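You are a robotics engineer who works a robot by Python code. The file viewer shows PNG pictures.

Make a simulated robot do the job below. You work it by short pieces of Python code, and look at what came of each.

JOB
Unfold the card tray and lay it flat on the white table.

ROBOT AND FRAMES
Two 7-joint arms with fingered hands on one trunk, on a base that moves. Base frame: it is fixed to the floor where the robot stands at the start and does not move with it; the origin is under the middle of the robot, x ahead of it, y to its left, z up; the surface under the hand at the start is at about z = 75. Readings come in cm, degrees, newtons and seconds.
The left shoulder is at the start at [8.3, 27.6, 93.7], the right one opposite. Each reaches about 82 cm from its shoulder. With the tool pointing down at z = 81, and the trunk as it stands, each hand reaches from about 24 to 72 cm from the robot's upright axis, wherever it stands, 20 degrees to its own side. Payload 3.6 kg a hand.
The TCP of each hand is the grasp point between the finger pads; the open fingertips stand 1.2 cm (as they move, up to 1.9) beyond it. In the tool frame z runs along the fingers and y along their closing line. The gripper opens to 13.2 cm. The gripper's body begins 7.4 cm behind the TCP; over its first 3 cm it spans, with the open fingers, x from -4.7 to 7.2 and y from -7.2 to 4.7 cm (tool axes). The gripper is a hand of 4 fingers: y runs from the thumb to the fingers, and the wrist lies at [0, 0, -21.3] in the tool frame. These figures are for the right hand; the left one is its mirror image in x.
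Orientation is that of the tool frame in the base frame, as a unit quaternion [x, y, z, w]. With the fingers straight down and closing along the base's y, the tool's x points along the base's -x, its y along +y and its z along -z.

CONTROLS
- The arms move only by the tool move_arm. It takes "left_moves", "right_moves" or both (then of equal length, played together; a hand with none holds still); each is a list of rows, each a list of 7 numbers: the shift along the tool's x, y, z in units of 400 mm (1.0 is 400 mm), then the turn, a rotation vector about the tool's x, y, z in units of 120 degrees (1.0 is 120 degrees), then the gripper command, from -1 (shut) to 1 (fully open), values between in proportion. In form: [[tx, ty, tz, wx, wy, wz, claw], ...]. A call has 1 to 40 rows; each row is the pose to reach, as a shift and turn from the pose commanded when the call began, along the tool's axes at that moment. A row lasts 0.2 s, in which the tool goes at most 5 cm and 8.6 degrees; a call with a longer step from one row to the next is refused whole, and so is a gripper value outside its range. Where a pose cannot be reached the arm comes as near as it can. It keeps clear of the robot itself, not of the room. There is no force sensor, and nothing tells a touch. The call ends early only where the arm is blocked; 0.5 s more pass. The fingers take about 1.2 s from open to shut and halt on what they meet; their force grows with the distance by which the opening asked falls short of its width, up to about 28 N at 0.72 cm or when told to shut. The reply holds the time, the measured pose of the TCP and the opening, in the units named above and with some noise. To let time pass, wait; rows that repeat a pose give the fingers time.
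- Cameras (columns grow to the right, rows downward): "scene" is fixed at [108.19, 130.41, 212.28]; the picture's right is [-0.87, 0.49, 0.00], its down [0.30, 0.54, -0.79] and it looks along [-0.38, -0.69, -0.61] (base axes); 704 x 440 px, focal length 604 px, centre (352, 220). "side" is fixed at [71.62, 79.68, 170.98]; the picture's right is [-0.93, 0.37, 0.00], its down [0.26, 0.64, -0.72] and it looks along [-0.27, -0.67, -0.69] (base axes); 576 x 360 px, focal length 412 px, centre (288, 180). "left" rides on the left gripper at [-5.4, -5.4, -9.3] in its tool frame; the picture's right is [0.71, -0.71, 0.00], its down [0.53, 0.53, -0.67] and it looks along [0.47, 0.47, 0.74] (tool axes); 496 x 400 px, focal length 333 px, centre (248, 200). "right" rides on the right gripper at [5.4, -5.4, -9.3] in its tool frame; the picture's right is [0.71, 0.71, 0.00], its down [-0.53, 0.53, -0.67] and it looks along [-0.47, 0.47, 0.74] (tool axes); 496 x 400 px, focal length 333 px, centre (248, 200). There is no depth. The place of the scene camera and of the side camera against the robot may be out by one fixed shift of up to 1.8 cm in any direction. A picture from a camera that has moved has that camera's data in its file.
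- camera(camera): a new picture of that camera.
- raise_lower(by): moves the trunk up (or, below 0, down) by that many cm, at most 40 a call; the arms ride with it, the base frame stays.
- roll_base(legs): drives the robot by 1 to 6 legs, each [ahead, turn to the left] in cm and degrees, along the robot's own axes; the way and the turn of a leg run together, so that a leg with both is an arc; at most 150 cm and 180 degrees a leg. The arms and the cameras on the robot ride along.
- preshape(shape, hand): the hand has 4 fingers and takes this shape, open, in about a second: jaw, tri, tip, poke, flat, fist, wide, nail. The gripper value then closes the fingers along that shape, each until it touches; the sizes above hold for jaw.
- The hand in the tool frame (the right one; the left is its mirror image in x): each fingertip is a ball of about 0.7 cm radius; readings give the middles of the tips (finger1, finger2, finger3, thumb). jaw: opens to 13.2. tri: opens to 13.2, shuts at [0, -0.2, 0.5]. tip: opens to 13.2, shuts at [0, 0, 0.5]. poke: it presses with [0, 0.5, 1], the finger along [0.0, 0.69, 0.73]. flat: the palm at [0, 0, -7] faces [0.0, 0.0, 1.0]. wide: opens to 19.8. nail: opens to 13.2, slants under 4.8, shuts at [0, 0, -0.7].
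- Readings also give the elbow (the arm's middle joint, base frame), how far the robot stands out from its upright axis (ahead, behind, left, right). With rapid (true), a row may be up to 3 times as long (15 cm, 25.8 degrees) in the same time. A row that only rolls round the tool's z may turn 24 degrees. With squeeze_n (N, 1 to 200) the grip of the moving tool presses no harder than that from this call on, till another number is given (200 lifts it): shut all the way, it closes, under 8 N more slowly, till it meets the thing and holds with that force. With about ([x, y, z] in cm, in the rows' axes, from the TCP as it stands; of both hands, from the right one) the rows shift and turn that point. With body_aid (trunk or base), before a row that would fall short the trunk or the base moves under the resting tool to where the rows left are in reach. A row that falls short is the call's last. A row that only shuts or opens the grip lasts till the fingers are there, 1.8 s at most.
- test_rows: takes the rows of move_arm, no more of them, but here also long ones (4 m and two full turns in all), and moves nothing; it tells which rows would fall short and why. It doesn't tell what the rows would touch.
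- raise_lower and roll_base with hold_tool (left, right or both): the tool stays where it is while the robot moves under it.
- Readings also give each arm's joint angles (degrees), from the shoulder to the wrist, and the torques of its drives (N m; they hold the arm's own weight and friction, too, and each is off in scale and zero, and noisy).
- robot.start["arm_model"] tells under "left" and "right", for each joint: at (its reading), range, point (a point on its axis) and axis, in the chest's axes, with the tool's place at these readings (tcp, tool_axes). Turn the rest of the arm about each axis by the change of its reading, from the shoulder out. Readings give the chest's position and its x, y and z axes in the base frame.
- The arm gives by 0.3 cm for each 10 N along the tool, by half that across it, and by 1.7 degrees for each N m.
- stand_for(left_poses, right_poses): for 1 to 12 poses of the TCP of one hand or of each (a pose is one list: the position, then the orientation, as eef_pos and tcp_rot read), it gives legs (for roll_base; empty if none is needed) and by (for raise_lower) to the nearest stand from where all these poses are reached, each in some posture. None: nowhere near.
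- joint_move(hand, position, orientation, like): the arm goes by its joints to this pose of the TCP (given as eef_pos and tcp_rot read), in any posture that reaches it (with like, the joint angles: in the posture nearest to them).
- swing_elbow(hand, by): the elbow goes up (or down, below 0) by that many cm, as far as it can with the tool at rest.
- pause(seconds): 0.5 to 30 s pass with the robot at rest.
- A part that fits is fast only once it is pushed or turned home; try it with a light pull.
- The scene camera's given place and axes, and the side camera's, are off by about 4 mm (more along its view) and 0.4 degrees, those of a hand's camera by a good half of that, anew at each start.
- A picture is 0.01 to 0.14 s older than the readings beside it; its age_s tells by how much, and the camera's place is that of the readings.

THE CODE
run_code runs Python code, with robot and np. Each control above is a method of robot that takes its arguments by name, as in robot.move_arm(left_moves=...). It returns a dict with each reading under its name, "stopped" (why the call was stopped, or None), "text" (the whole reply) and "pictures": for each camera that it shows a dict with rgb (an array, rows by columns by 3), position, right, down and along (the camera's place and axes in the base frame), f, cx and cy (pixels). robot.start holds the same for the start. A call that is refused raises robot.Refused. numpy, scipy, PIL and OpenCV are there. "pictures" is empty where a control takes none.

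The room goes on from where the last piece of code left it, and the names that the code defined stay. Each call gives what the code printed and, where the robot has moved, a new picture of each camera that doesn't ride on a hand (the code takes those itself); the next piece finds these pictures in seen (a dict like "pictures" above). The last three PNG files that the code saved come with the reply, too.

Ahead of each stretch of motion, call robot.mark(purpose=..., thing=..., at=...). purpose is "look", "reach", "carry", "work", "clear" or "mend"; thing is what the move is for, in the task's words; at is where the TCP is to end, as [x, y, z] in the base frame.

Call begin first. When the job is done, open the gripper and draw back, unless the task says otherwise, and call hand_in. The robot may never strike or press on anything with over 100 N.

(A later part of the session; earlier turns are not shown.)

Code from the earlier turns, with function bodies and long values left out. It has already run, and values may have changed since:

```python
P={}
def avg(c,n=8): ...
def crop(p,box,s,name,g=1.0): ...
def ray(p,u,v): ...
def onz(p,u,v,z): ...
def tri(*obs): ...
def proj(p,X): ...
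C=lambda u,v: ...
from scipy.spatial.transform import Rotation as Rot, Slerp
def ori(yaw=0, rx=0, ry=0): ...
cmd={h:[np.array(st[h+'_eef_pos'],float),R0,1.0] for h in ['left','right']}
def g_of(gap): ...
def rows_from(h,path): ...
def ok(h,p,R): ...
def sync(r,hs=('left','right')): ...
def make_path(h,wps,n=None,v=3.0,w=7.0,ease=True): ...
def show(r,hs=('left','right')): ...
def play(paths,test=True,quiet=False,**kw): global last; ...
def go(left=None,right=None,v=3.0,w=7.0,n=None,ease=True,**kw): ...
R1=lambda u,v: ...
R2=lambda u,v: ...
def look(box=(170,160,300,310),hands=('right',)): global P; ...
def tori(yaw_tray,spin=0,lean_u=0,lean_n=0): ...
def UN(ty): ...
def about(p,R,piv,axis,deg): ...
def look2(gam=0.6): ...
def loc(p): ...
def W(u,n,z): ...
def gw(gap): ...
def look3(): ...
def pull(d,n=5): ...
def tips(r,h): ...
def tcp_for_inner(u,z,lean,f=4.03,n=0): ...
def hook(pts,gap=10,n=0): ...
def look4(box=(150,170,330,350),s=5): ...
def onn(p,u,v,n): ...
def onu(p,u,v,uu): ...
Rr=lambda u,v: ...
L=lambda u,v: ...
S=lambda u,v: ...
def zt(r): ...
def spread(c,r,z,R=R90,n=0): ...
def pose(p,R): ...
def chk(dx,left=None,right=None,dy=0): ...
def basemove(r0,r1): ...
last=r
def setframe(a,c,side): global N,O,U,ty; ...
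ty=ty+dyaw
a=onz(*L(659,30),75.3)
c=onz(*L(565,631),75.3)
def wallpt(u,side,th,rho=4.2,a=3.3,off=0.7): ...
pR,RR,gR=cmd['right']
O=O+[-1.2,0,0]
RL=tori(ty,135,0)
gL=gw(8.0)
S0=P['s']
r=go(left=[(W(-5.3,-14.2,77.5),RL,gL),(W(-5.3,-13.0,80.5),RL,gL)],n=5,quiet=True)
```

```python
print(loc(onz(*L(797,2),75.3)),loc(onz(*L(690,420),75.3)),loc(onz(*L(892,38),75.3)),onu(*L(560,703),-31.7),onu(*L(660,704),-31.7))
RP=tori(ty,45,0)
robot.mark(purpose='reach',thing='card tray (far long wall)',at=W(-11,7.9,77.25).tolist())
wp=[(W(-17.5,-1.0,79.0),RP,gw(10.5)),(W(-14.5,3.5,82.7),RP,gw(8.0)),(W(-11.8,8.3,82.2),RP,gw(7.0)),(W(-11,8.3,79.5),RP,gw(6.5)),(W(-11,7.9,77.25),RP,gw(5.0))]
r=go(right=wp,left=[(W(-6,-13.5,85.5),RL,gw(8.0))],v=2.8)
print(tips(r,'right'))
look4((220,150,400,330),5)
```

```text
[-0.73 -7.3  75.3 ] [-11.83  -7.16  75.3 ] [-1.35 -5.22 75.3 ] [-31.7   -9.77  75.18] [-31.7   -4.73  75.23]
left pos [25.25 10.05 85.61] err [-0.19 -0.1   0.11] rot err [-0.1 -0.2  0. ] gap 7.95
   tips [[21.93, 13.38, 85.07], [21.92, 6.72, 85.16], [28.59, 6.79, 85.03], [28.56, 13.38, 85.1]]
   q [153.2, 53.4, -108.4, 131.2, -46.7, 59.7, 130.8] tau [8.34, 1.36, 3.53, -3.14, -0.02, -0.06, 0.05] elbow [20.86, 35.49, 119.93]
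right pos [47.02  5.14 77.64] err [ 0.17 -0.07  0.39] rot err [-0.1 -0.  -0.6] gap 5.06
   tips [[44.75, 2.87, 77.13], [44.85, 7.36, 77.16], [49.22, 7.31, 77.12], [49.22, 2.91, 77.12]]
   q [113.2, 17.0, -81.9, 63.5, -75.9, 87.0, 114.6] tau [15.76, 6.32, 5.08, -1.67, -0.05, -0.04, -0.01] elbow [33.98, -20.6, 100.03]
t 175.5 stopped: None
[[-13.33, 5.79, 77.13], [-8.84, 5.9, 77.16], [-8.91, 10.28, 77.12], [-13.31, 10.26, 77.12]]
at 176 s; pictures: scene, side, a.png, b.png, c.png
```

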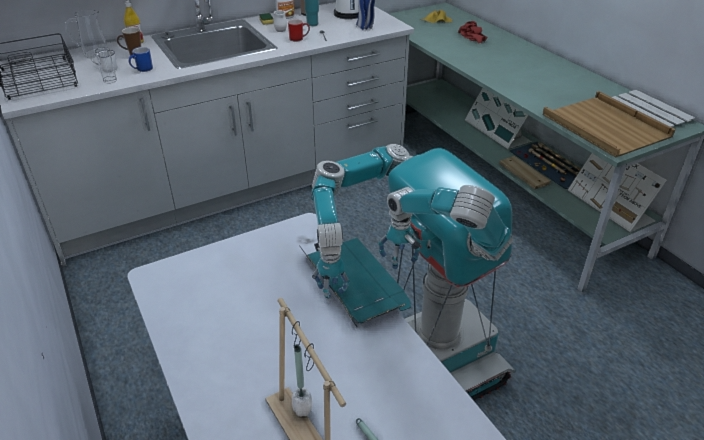

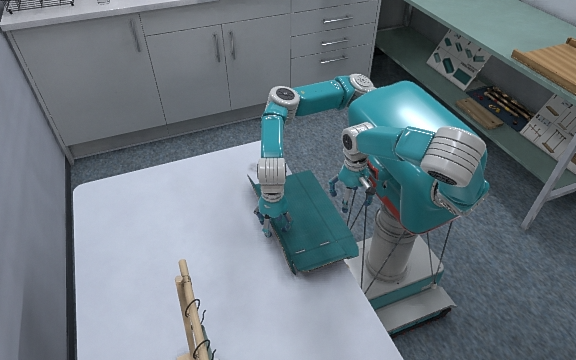

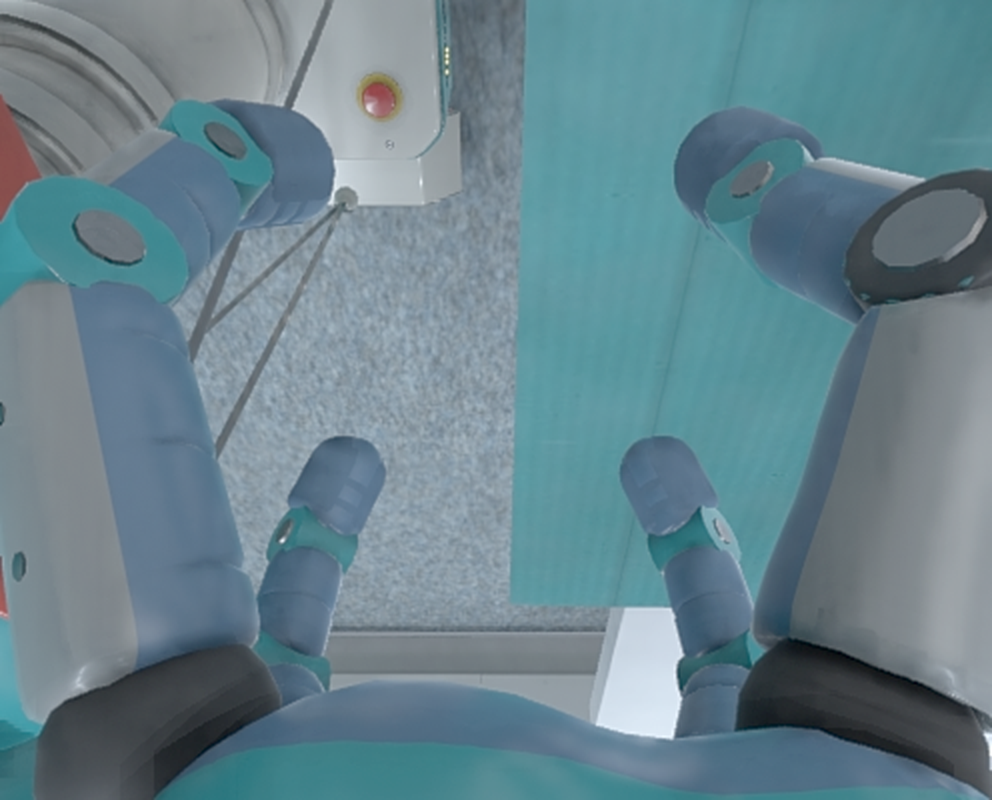

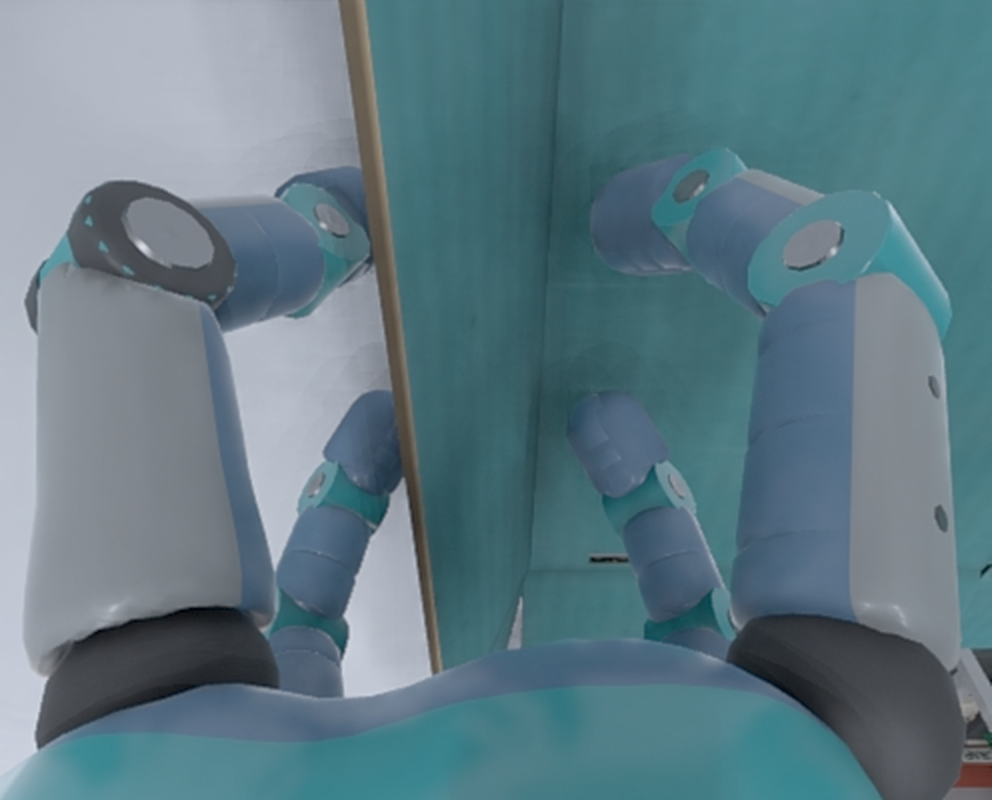

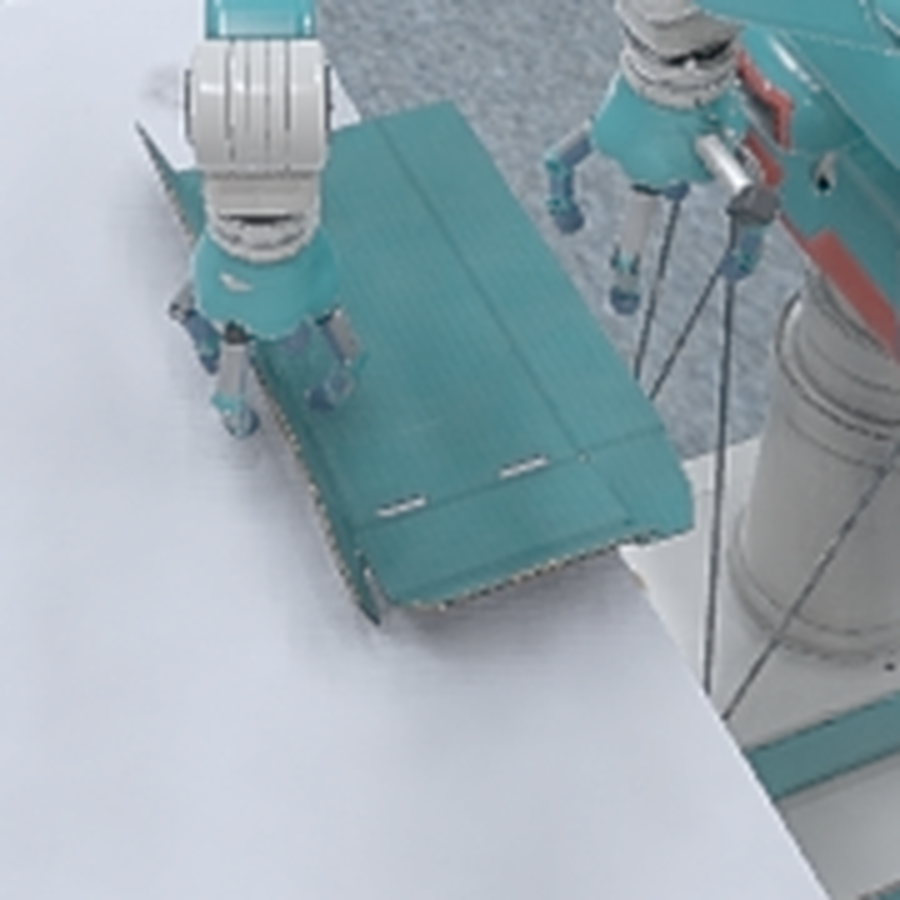

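```python
pR,RR,gR=cmd['right']
r=play({'right':[(pR+[0,0,-0.15],RR,-1.0)]})
print(tips(r,'right'))
look4((220,150,400,330),5)
```

```text
right pos [46.94  5.05 77.62] err [ 0.09 -0.16  0.52] rot err [-0.1 -0.  -0.6] gap 3.81
   tips [[45.2, 3.28, 77.1], [45.13, 6.94, 77.03], [48.8, 6.87, 77.1], [48.67, 3.27, 76.99]]
   q [113.1, 16.8, -82.0, 63.4, -75.9, 86.8, 114.6] tau [15.45, 6.45, 5.01, -1.65, -0.02, -0.04, 0.0] elbow [34.11, -20.96, 100.11]
t 176.2 stopped: None
[[-12.92, 6.24, 77.1], [-9.26, 6.18, 77.03], [-9.35, 9.85, 77.1], [-12.94, 9.72, 76.99]]
at 177 s; pictures: scene, side, a.png, b.png, c.png
```

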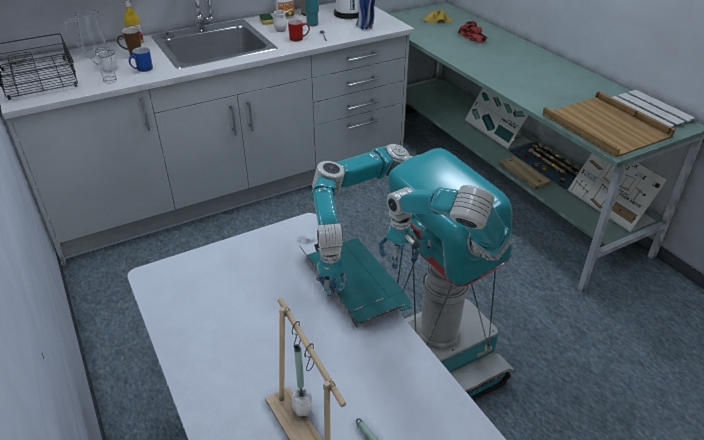

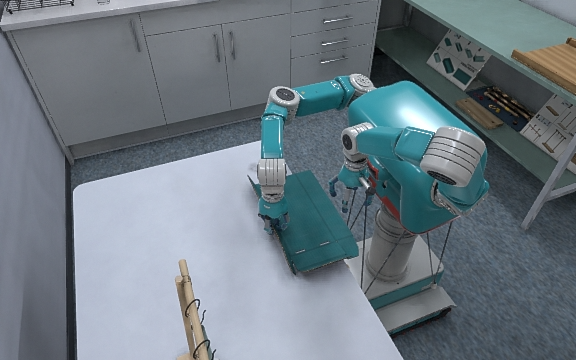

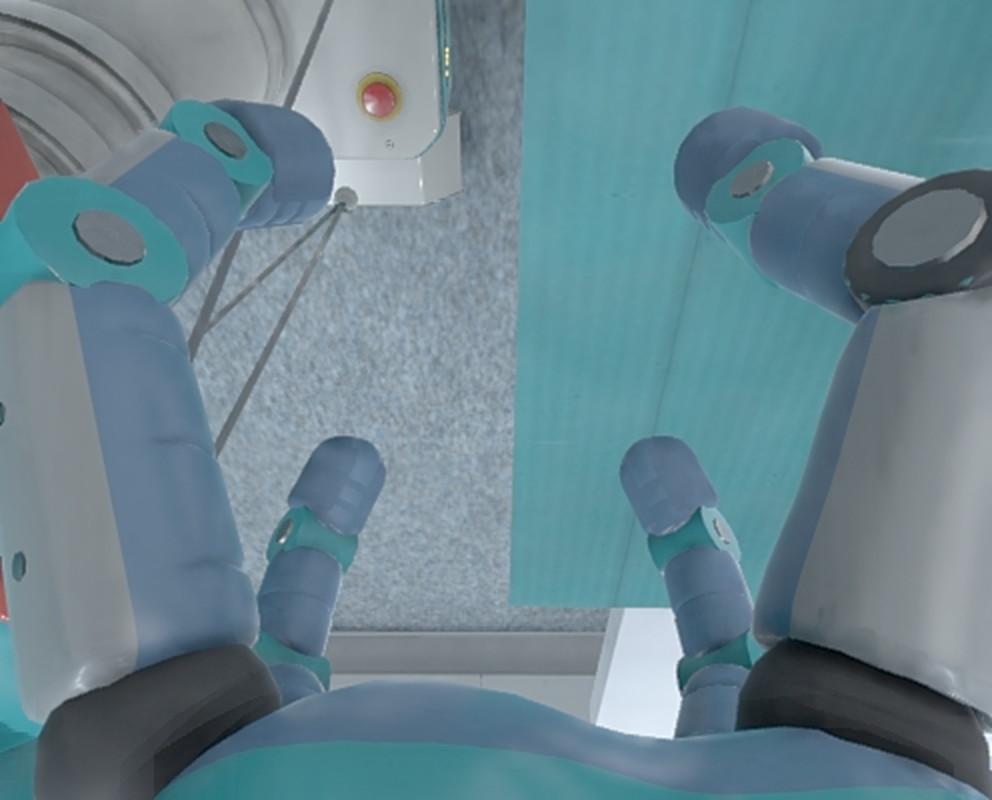

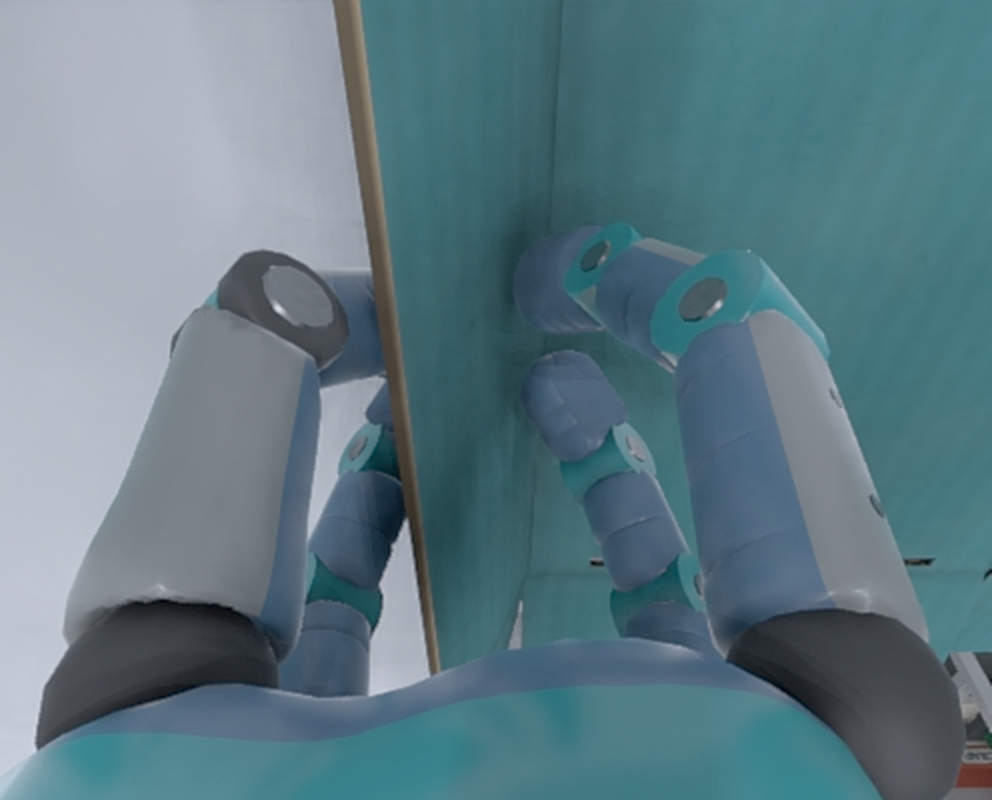

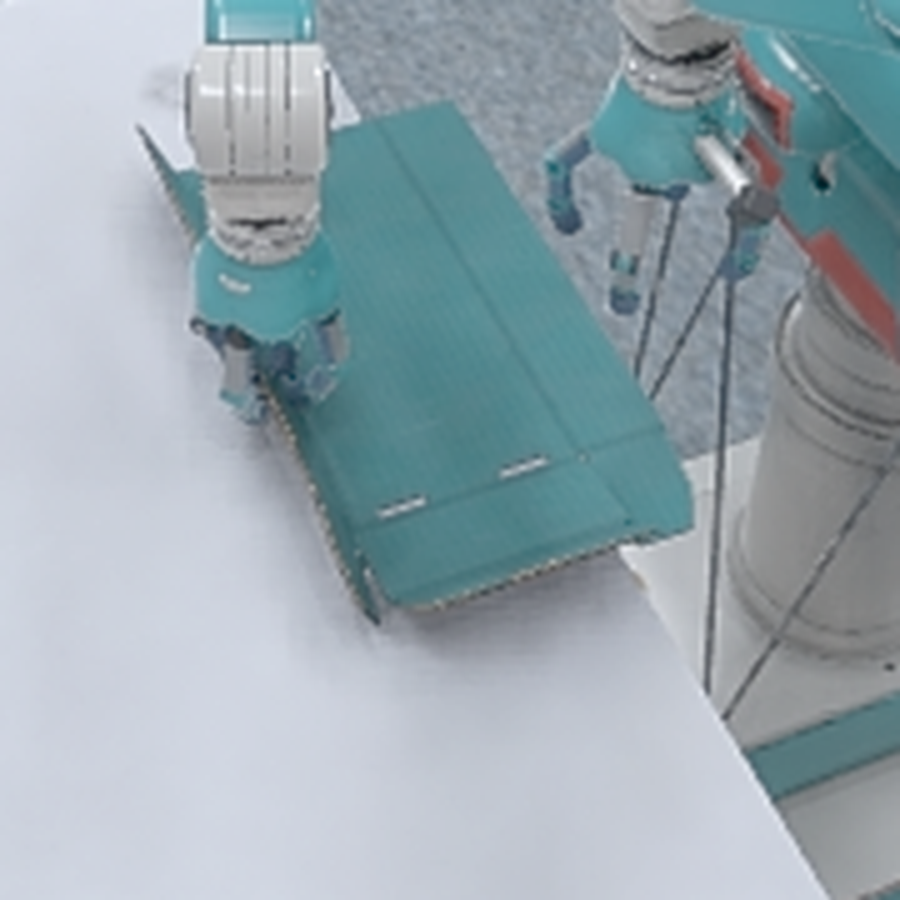

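```python
def carry(tgt,dyaw):
    """new tray frame if the right hand goes to tgt and turns by dyaw"""
    pR,RR,gR=cmd['right']; Q=Rot.from_euler('z',dyaw,degrees=True)
    o=np.array(tgt)+Q.apply(O+[0,0,pR[2]]-pR); o[2]=0
    return o,ty+dyaw,(np.array(tgt,float),Q*RR,gR)
pR=cmd['right'][0]
o,t_,wp=carry([51.0,-2.0,pR[2]],90.4)
wl=[(np.array([29.0,-5.5,85.5]),RL,gw(8.0))]
n=18
pa={'right':make_path('right',[wp],n),'left':make_path('left',wl,n)}
print(robot.test_rows(**{h+'_moves':rows_from(h,p) for h,p in pa.items()})['text'])
```

```text
every row is in reach
left fingertips at the last pose, as now bent (base frame): [[25.6, -2.4, 85.2], [25.6, -9.0, 85.2], [32.2, -8.9, 85.2], [32.2, -2.3, 85.2]]
right fingertips at the last pose, as now bent (base frame): [[52.0, -3.0, 77.0], [49.9, -3.3, 77.1], [49.9, -1.0, 77.1], [51.8, -1.3, 77.1]]
at 177 s; pictures: scene, side
```

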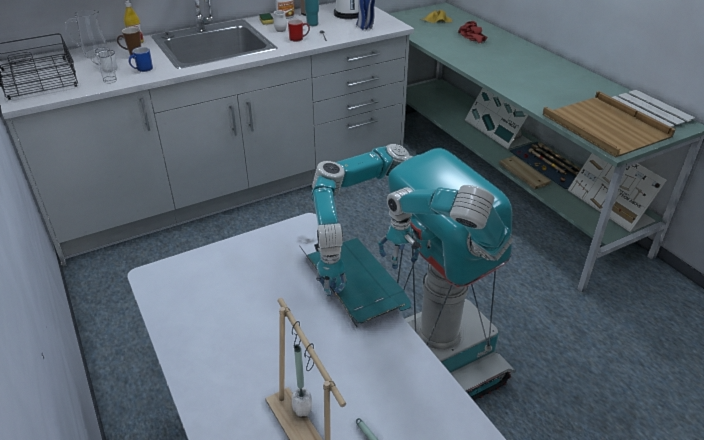

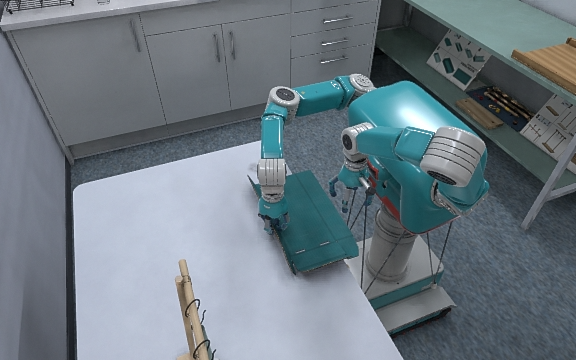

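```python
robot.mark(purpose='carry',thing='card tray (end flap to the table edge)',at=wp[0].tolist())
r=play(pa); O=o; ty=t_; U,N=UN(ty)
print(tips(r,'right'))
look4((160,140,360,300),5)
```

```text
right pos [50.98 -2.11 77.54] err [-0.02 -0.11  0.44] rot err [-0.   0.3 -0.6] gap 0.78
   tips [[51.64, -2.73, 77.1], [50.42, -2.67, 77.13], [50.51, -1.57, 77.17], [51.45, -1.68, 77.24]]
   q [107.5, 25.7, -77.9, 65.4, -80.6, 90.0, 17.1] tau [16.39, 6.17, 5.07, -1.29, -0.02, -0.12, 0.01] elbow [34.69, -26.1, 98.82]
left pos [29.06 -5.61 85.68] err [ 0.06 -0.11  0.18] rot err [-0.  -0.1  0.1] gap 7.95
   tips [[25.74, -2.29, 85.15], [25.73, -8.94, 85.24], [32.4, -8.86, 85.09], [32.36, -2.28, 85.16]]
   q [148.8, 25.6, -101.8, 99.7, -41.5, 64.3, 130.3] tau [10.7, 6.59, 4.1, -3.14, 0.04, -0.05, 0.01] elbow [24.77, 20.83, 117.58]
t 181.2 stopped: None
[[-11.64, 7.16, 77.1], [-10.41, 7.24, 77.13], [-10.52, 8.33, 77.17], [-11.46, 8.22, 77.24]]
at 181 s; pictures: scene, side, a.png, b.png, c.png
```

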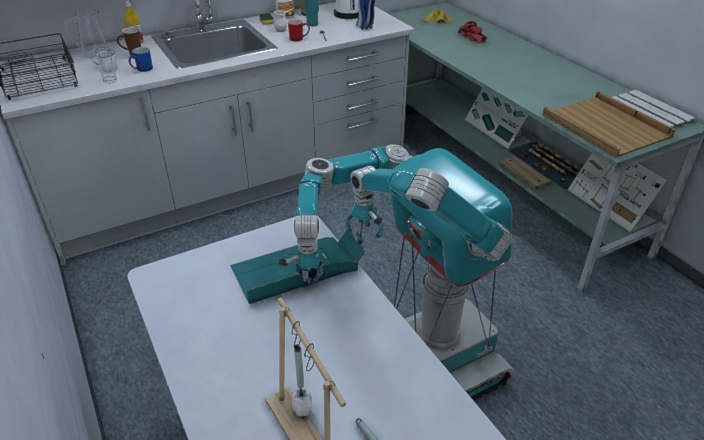

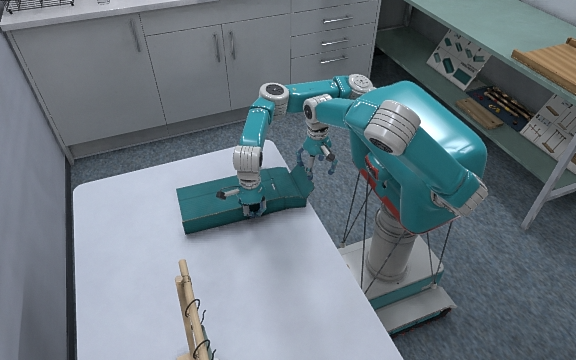

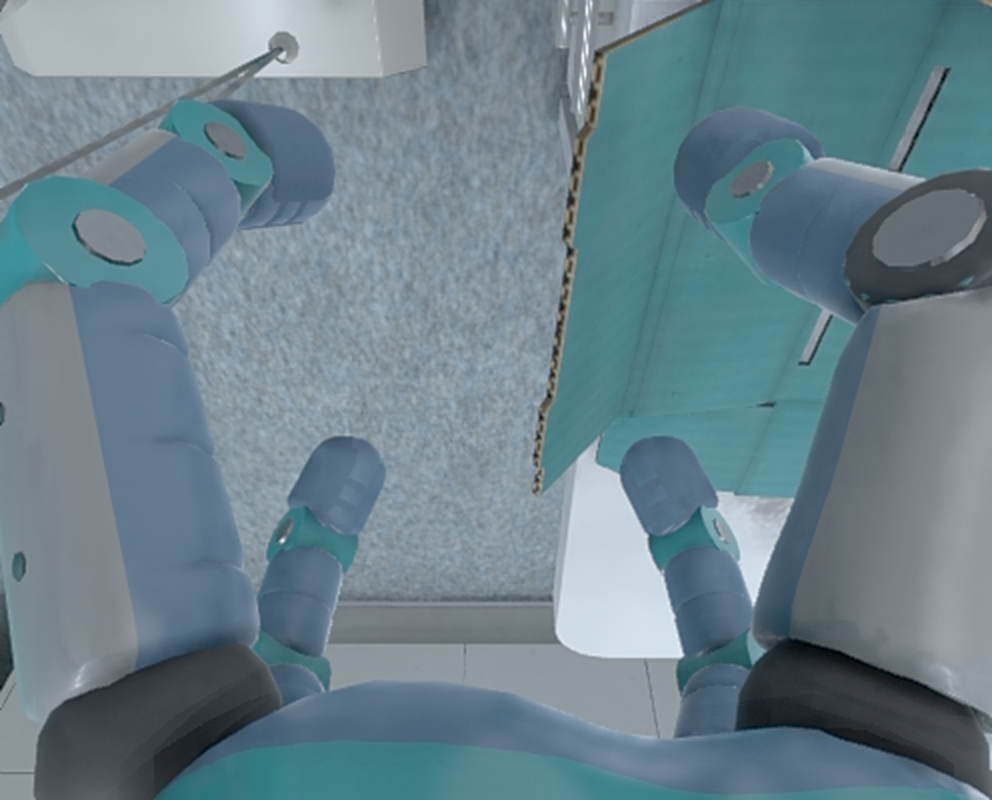

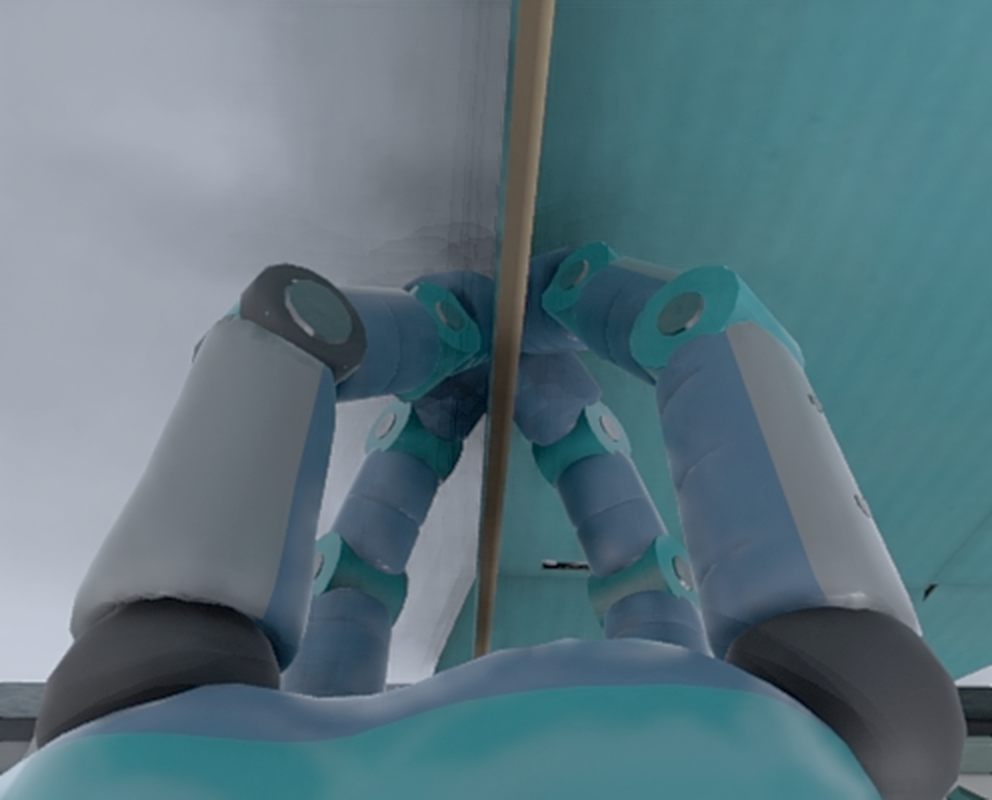

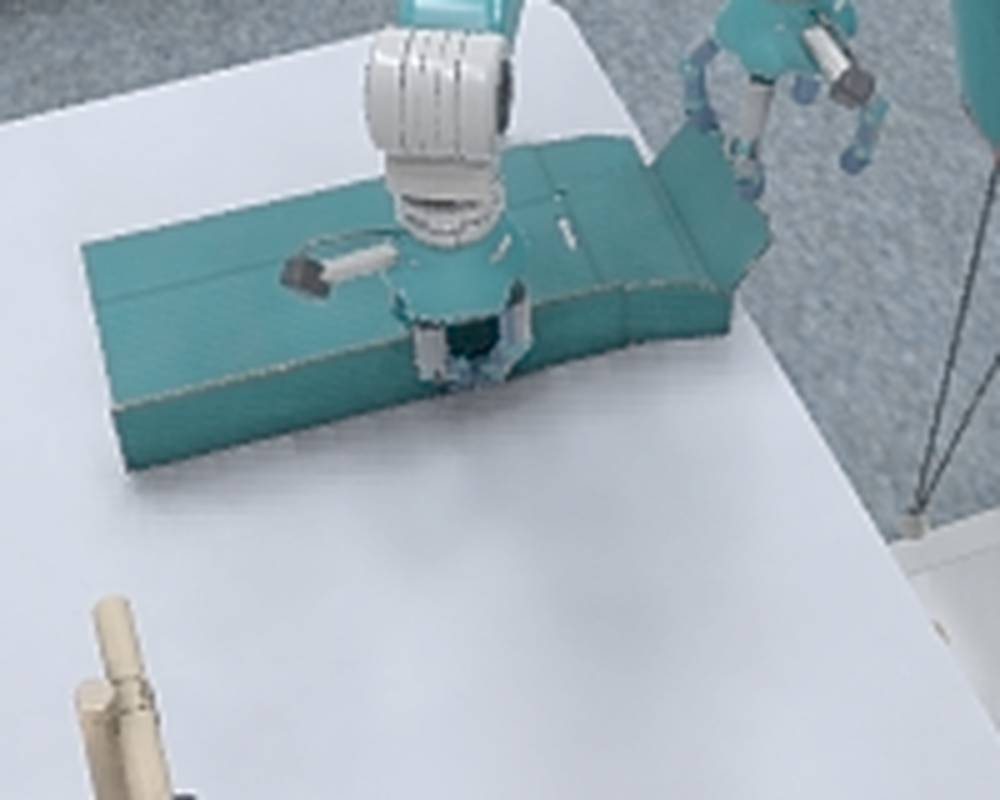

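```python
crop(P['l'],(250,0,496,260),4,'a.png',0.6)
print('edge',[onz(*L(*p),75.0).round(2) for p in ((572,475),(556,580))])
print('slot pts',[onz(*L(*p),75.3).round(2) for p in ((941,68),(805,364),(768,405))])
print('tri',tri(L(941,68),Rr(543,566)),tri(L(774,404),Rr(930,590)))
```

```text
edge [array([ 32.47, -20.58,  75.  ]), array([ 32.3 , -28.97,  75.  ])]
slot pts [array([41.15, -3.51, 75.3 ]), array([ 40.72, -13.93,  75.3 ]), array([ 39.91, -16.03,  75.3 ])]
tri (array([41.27, -3.49, 75.1 ]), [np.float64(0.07), np.float64(0.07)]) (array([ 40.11, -15.86,  75.24]), [np.float64(0.13), np.float64(0.13)])
at 181 s; pictures: a.png
```

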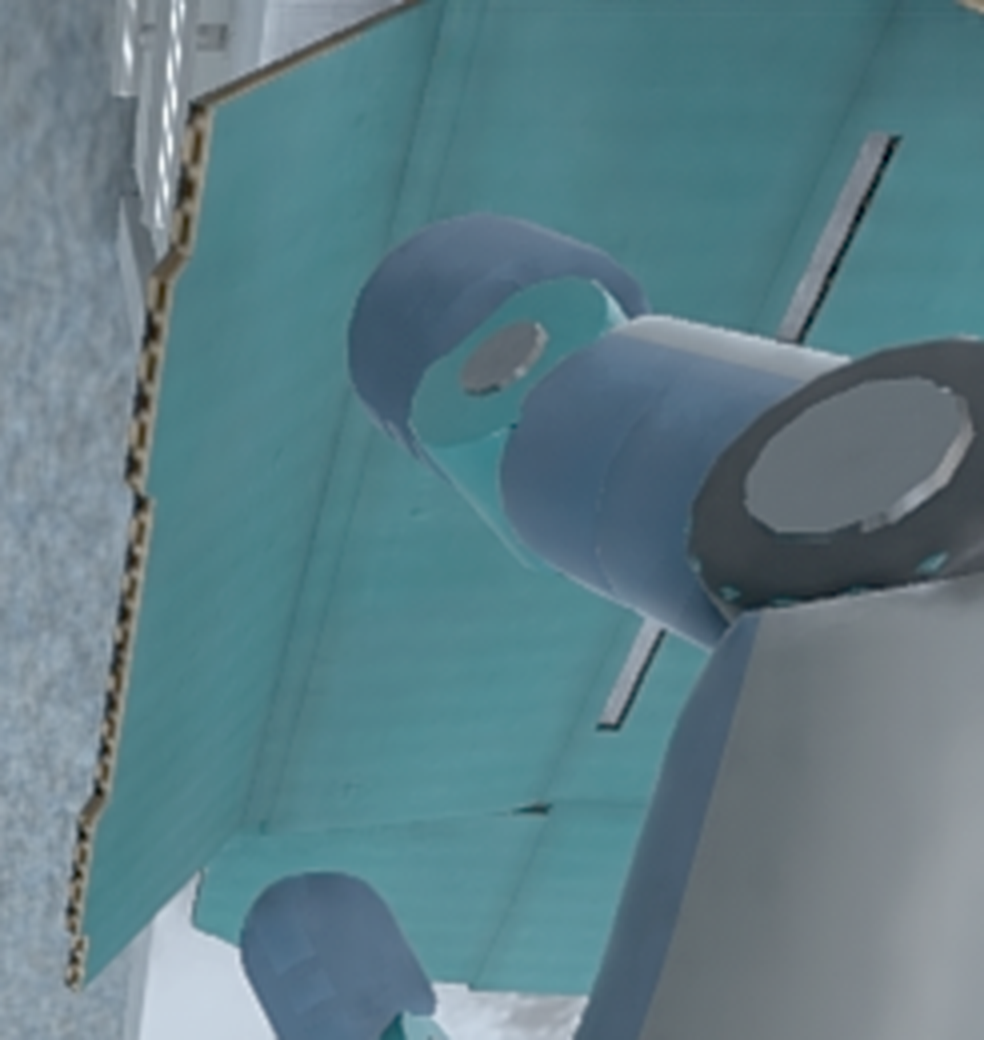

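```python
s1=onz(*L(941,68),75.25); s2=onz(*L(805,364),75.25)
d=s1-s2; ty=float(np.degrees(np.arctan2(d[1],d[0]))); U,N=UN(ty); O=(s1+s2)/2+1.25*U; O[2]=0; print(ty,O,np.linalg.norm(d))
L4=lambda u,v:(P['l'],250+u/4,v/4)
print('C',onn(*L4(528,808),-7.1),'Cfar',loc(onz(*L4(893,2),75.25)))
print('A',onn(*L4(264,832),-7.15),'B',onn(*L4(243,822),-6.65),'tip',onn(*L4(87,985),-6.65),onn(*L4(213,112),6.65))
print('earhinge top',onn(*L4(471,988),-12.6),'ear tip',onn(*L4(193,925),-10.4))
print('pinch',loc(cmd['right'][0]))
```

```text
87.63412368698926 [39.72108419 -8.69416028  0.        ] 10.451604423686252
C [-0.19 -7.1  75.5 ] Cfar [-0.6   6.81 75.25]
A [ 5.19 -7.15 76.38] B [ 5.72 -6.65 76.66] tip [ 8.88 -6.65 80.72] [ 8.99  6.65 81.27]
earhinge top [ -0.66 -12.6   75.48] ear tip [  6.01 -10.4   75.84]
pinch [-10.99   7.15  77.1 ]
at 181 s; pictures: none, as the robot has not moved
```

```python
pR=cmd['right'][0]
o,t_,wp=carry([50.45,-2.0,pR[2]],2.4); O=o; ty=t_; U,N=UN(ty); print(O,ty)
def endpt(u,z,n=1.9): return (W(u+3.3,n,z+0.35),RL,gL)
robot.mark(purpose='reach',thing='card tray (end flap)',at=endpt(7.2,80.6)[0].tolist())
r=go(right=[wp],left=[endpt(7.0,82.8),endpt(7.2,80.6)],n=5,quiet=True)
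robot.mark(purpose='work',thing='card tray (flatten the end flap)',at=endpt(10.27,75.13)[0].tolist())
r=go(left=[endpt(9.1,78.1),endpt(10.1,76.0),endpt(10.27,75.13)],n=8)
print(tips(r,'left'))
look4((240,140,340,220),10)
```

```text
[39.46130005 -9.16060034  0.        ] 90.03412368698926
left pos [25.8  -7.47 75.66] err [-0.09 -0.2   0.18] rot err [-0.2 -0.4 -0.1] gap 7.96
   tips [[22.49, -4.14, 75.11], [22.46, -10.79, 75.21], [29.08, -10.84, 75.09], [29.12, -4.15, 75.15]]
   q [146.4, 14.7, -106.8, 105.1, -47.8, 48.7, 139.9] tau [9.18, 6.74, 3.17, -2.22, 0.1, 0.18, -0.02] elbow [25.56, 15.49, 114.48]
t 184.8 stopped: None
[[16.97, 5.03, 75.11], [17.0, -1.62, 75.21], [10.38, -1.67, 75.09], [10.34, 5.02, 75.15]]
at 185 s; pictures: scene, side, a.png, b.png, c.png
```

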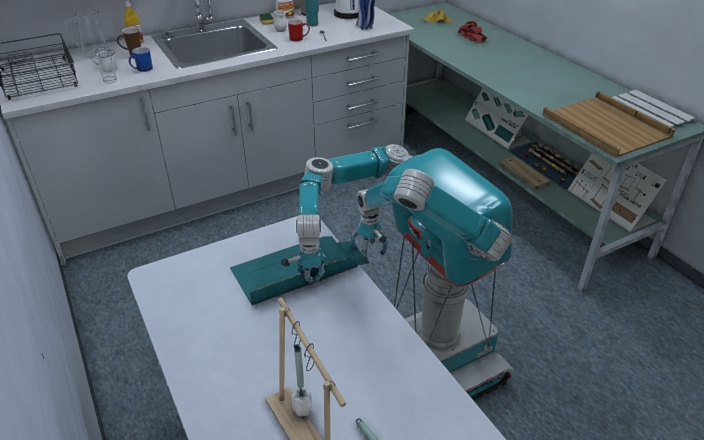

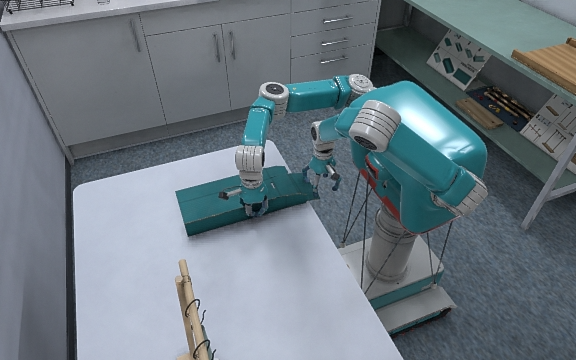

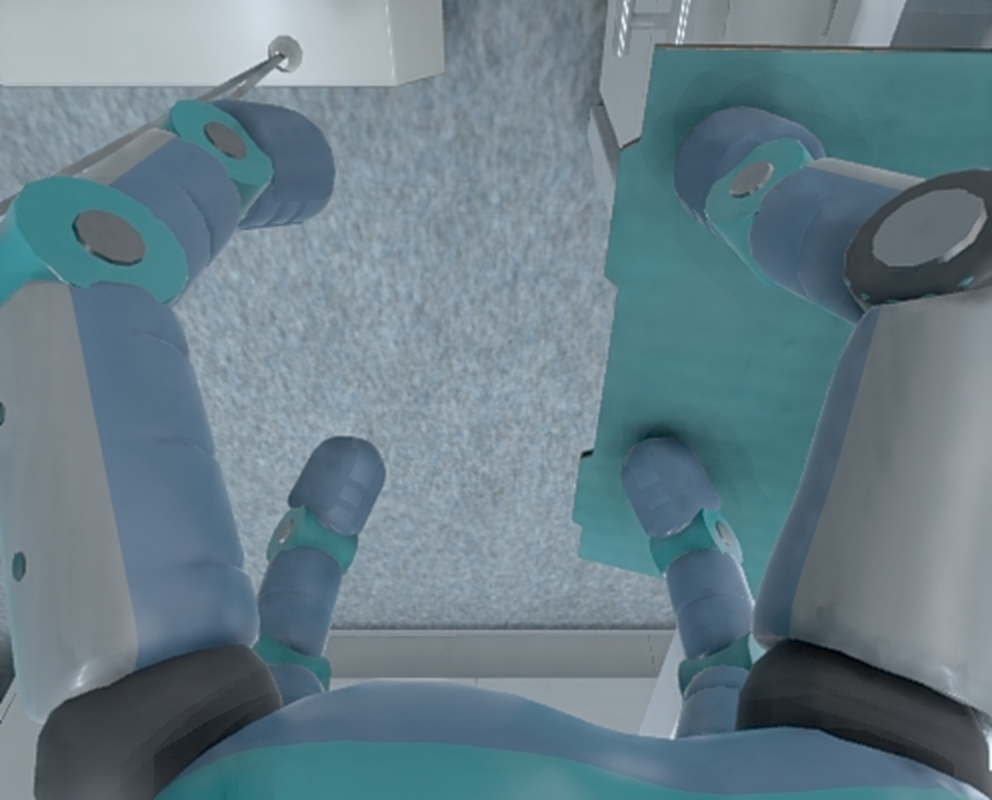

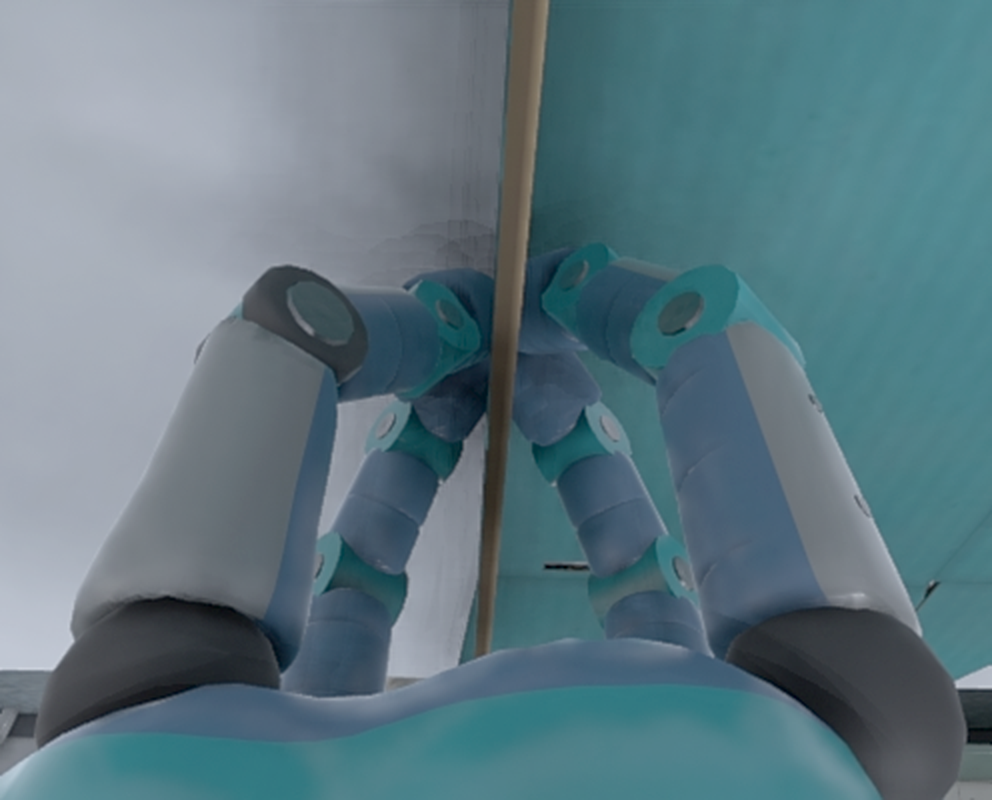

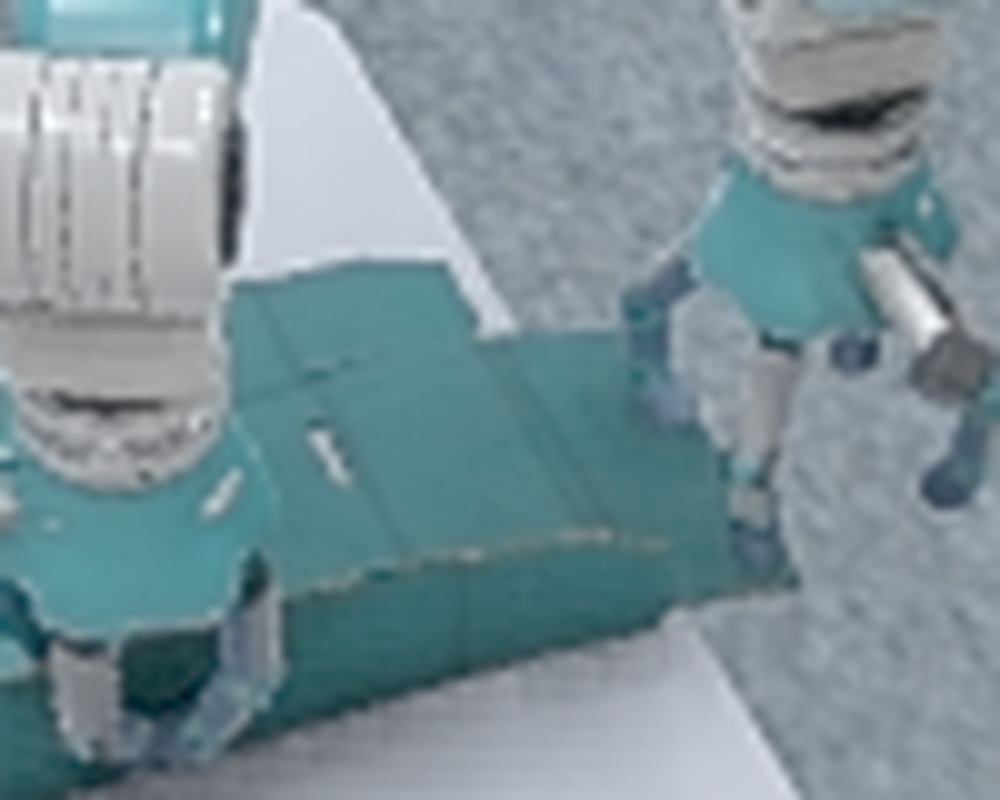

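```python
robot.mark(purpose='clear',thing='card tray (end flap)',at=endpt(8.8,81.5)[0].tolist())
r=go(left=[endpt(10.0,78.0),endpt(8.8,81.5)],n=6,quiet=True)
look4((240,140,340,220),10)
crop(P['l'],(250,0,496,300),4,'b.png',0.6)
```

```text
at 186 s; pictures: scene, side, a.png, c.png, b.png
```

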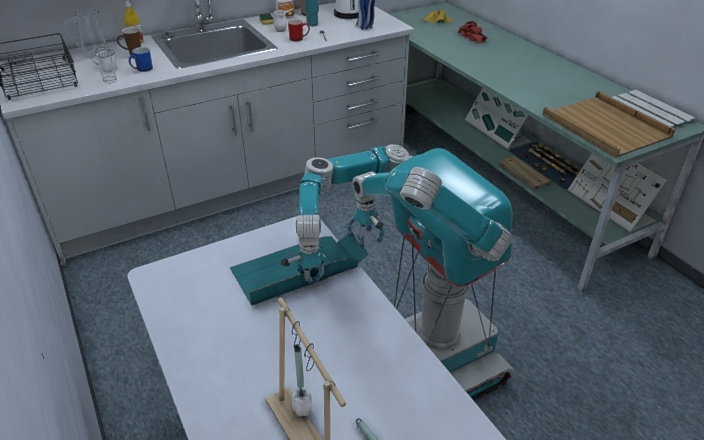

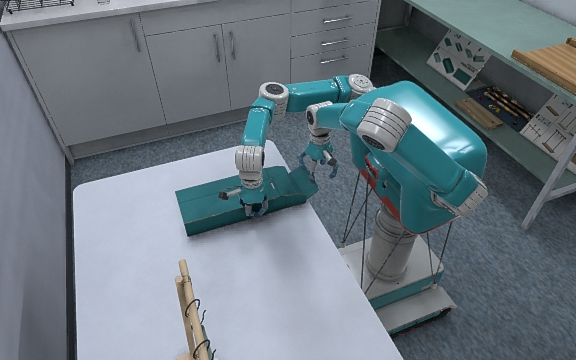

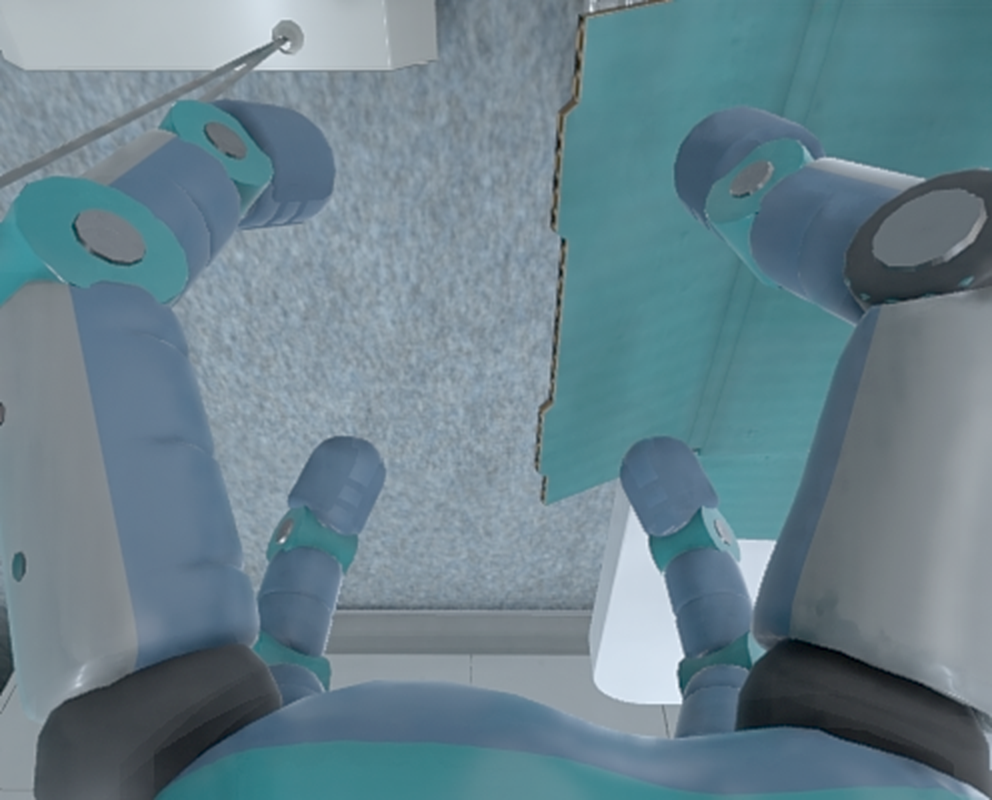

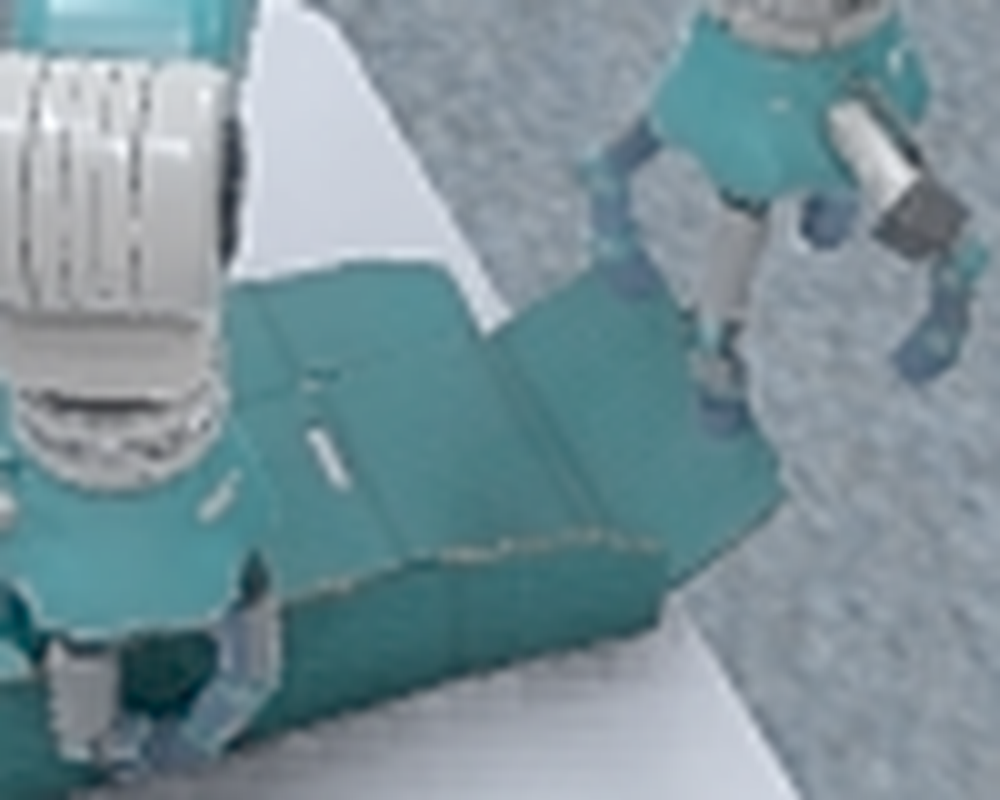

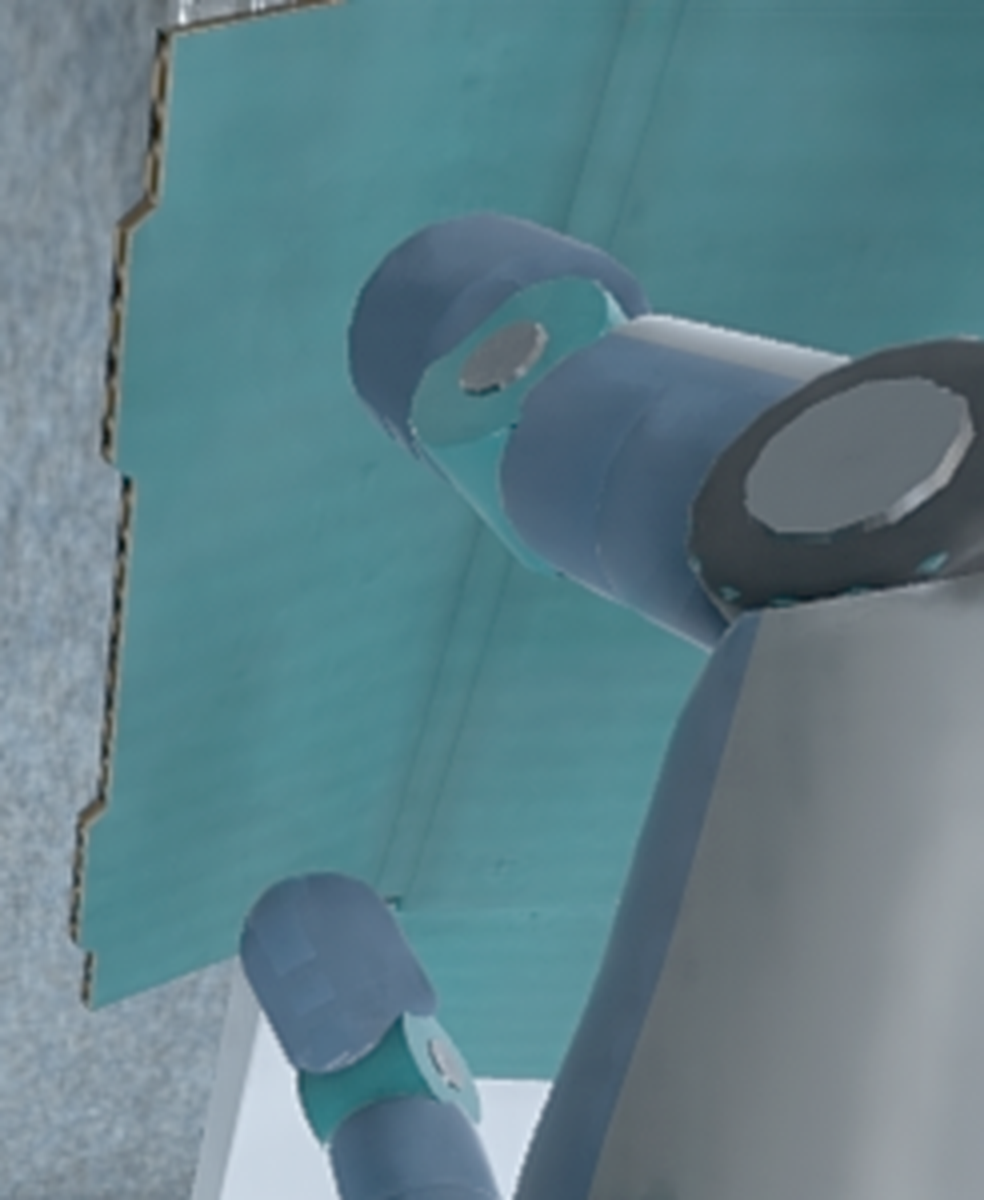

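```python
A_=onn(*L4(398,897),-6.65); t1=onn(*L4(94,1007),-6.65); t2=onn(*L4(174,38),6.65); m=onn(*L4(235,962),-6.65)
print('A',A_,'tip',t1,t2,'mid',m)
print('flap angle',np.degrees(np.arctan2(t1[2]-m[2],t1[0]-m[0])),np.degrees(np.arctan2(t1[2]-A_[2],t1[0]-A_[0])),'len',np.linalg.norm(t1-A_))
print('edge',[onz(*L(*p),75.0).round(2) for p in ((630,510),(597,660),(614,490))])
```

```text
A [ 5.46 -6.65 75.91] tip [10.65 -6.65 78.23] [10.75  6.65 78.84] mid [ 8.37 -6.65 77.33]
flap angle 21.540975918538557 24.08528738526096 len 5.684936235350405
edge [array([ 32.45, -20.19,  75.  ]), array([ 32.45, -32.25,  75.  ]), array([ 31.69, -19.01,  75.  ])]
at 186 s; pictures: none, as the robot has not moved
```

```python
pR=cmd['right'][0]
o,t_,wp=carry([48.1,-2.0,pR[2]],0); O=o
robot.mark(purpose='work',thing='card tray (flatten the crease at the top of the end wall)',at=endpt(9.7,73.55)[0].tolist())
r=go(right=[wp],left=[endpt(9.3,79.6)],n=4,quiet=True)
r=go(left=[endpt(10.0,76.0),endpt(9.7,73.55)],n=8)
print(tips(r,'left'))
look4((240,140,340,220),10)
```

```text
left pos [24.2  -7.51 73.97] err [ 0.09 -0.24  0.07] rot err [-0.1 -0.2 -0.1] gap 8.0
   tips [[20.89, -4.18, 73.43], [20.86, -10.83, 73.52], [27.53, -10.83, 73.33], [27.51, -4.19, 73.46]]
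   q [147.4, 12.3, -107.6, 107.4, -48.5, 45.0, 143.0] tau [9.65, 7.23, 3.39, -2.53, 0.06, 0.01, 0.01] elbow [24.72, 14.45, 114.48]
t 189.8 stopped: None
[[16.22, 4.99, 73.43], [16.25, -1.66, 73.52], [9.58, -1.66, 73.33], [9.59, 4.98, 73.46]]
at 190 s; pictures: scene, side, a.png, b.png, c.png
```

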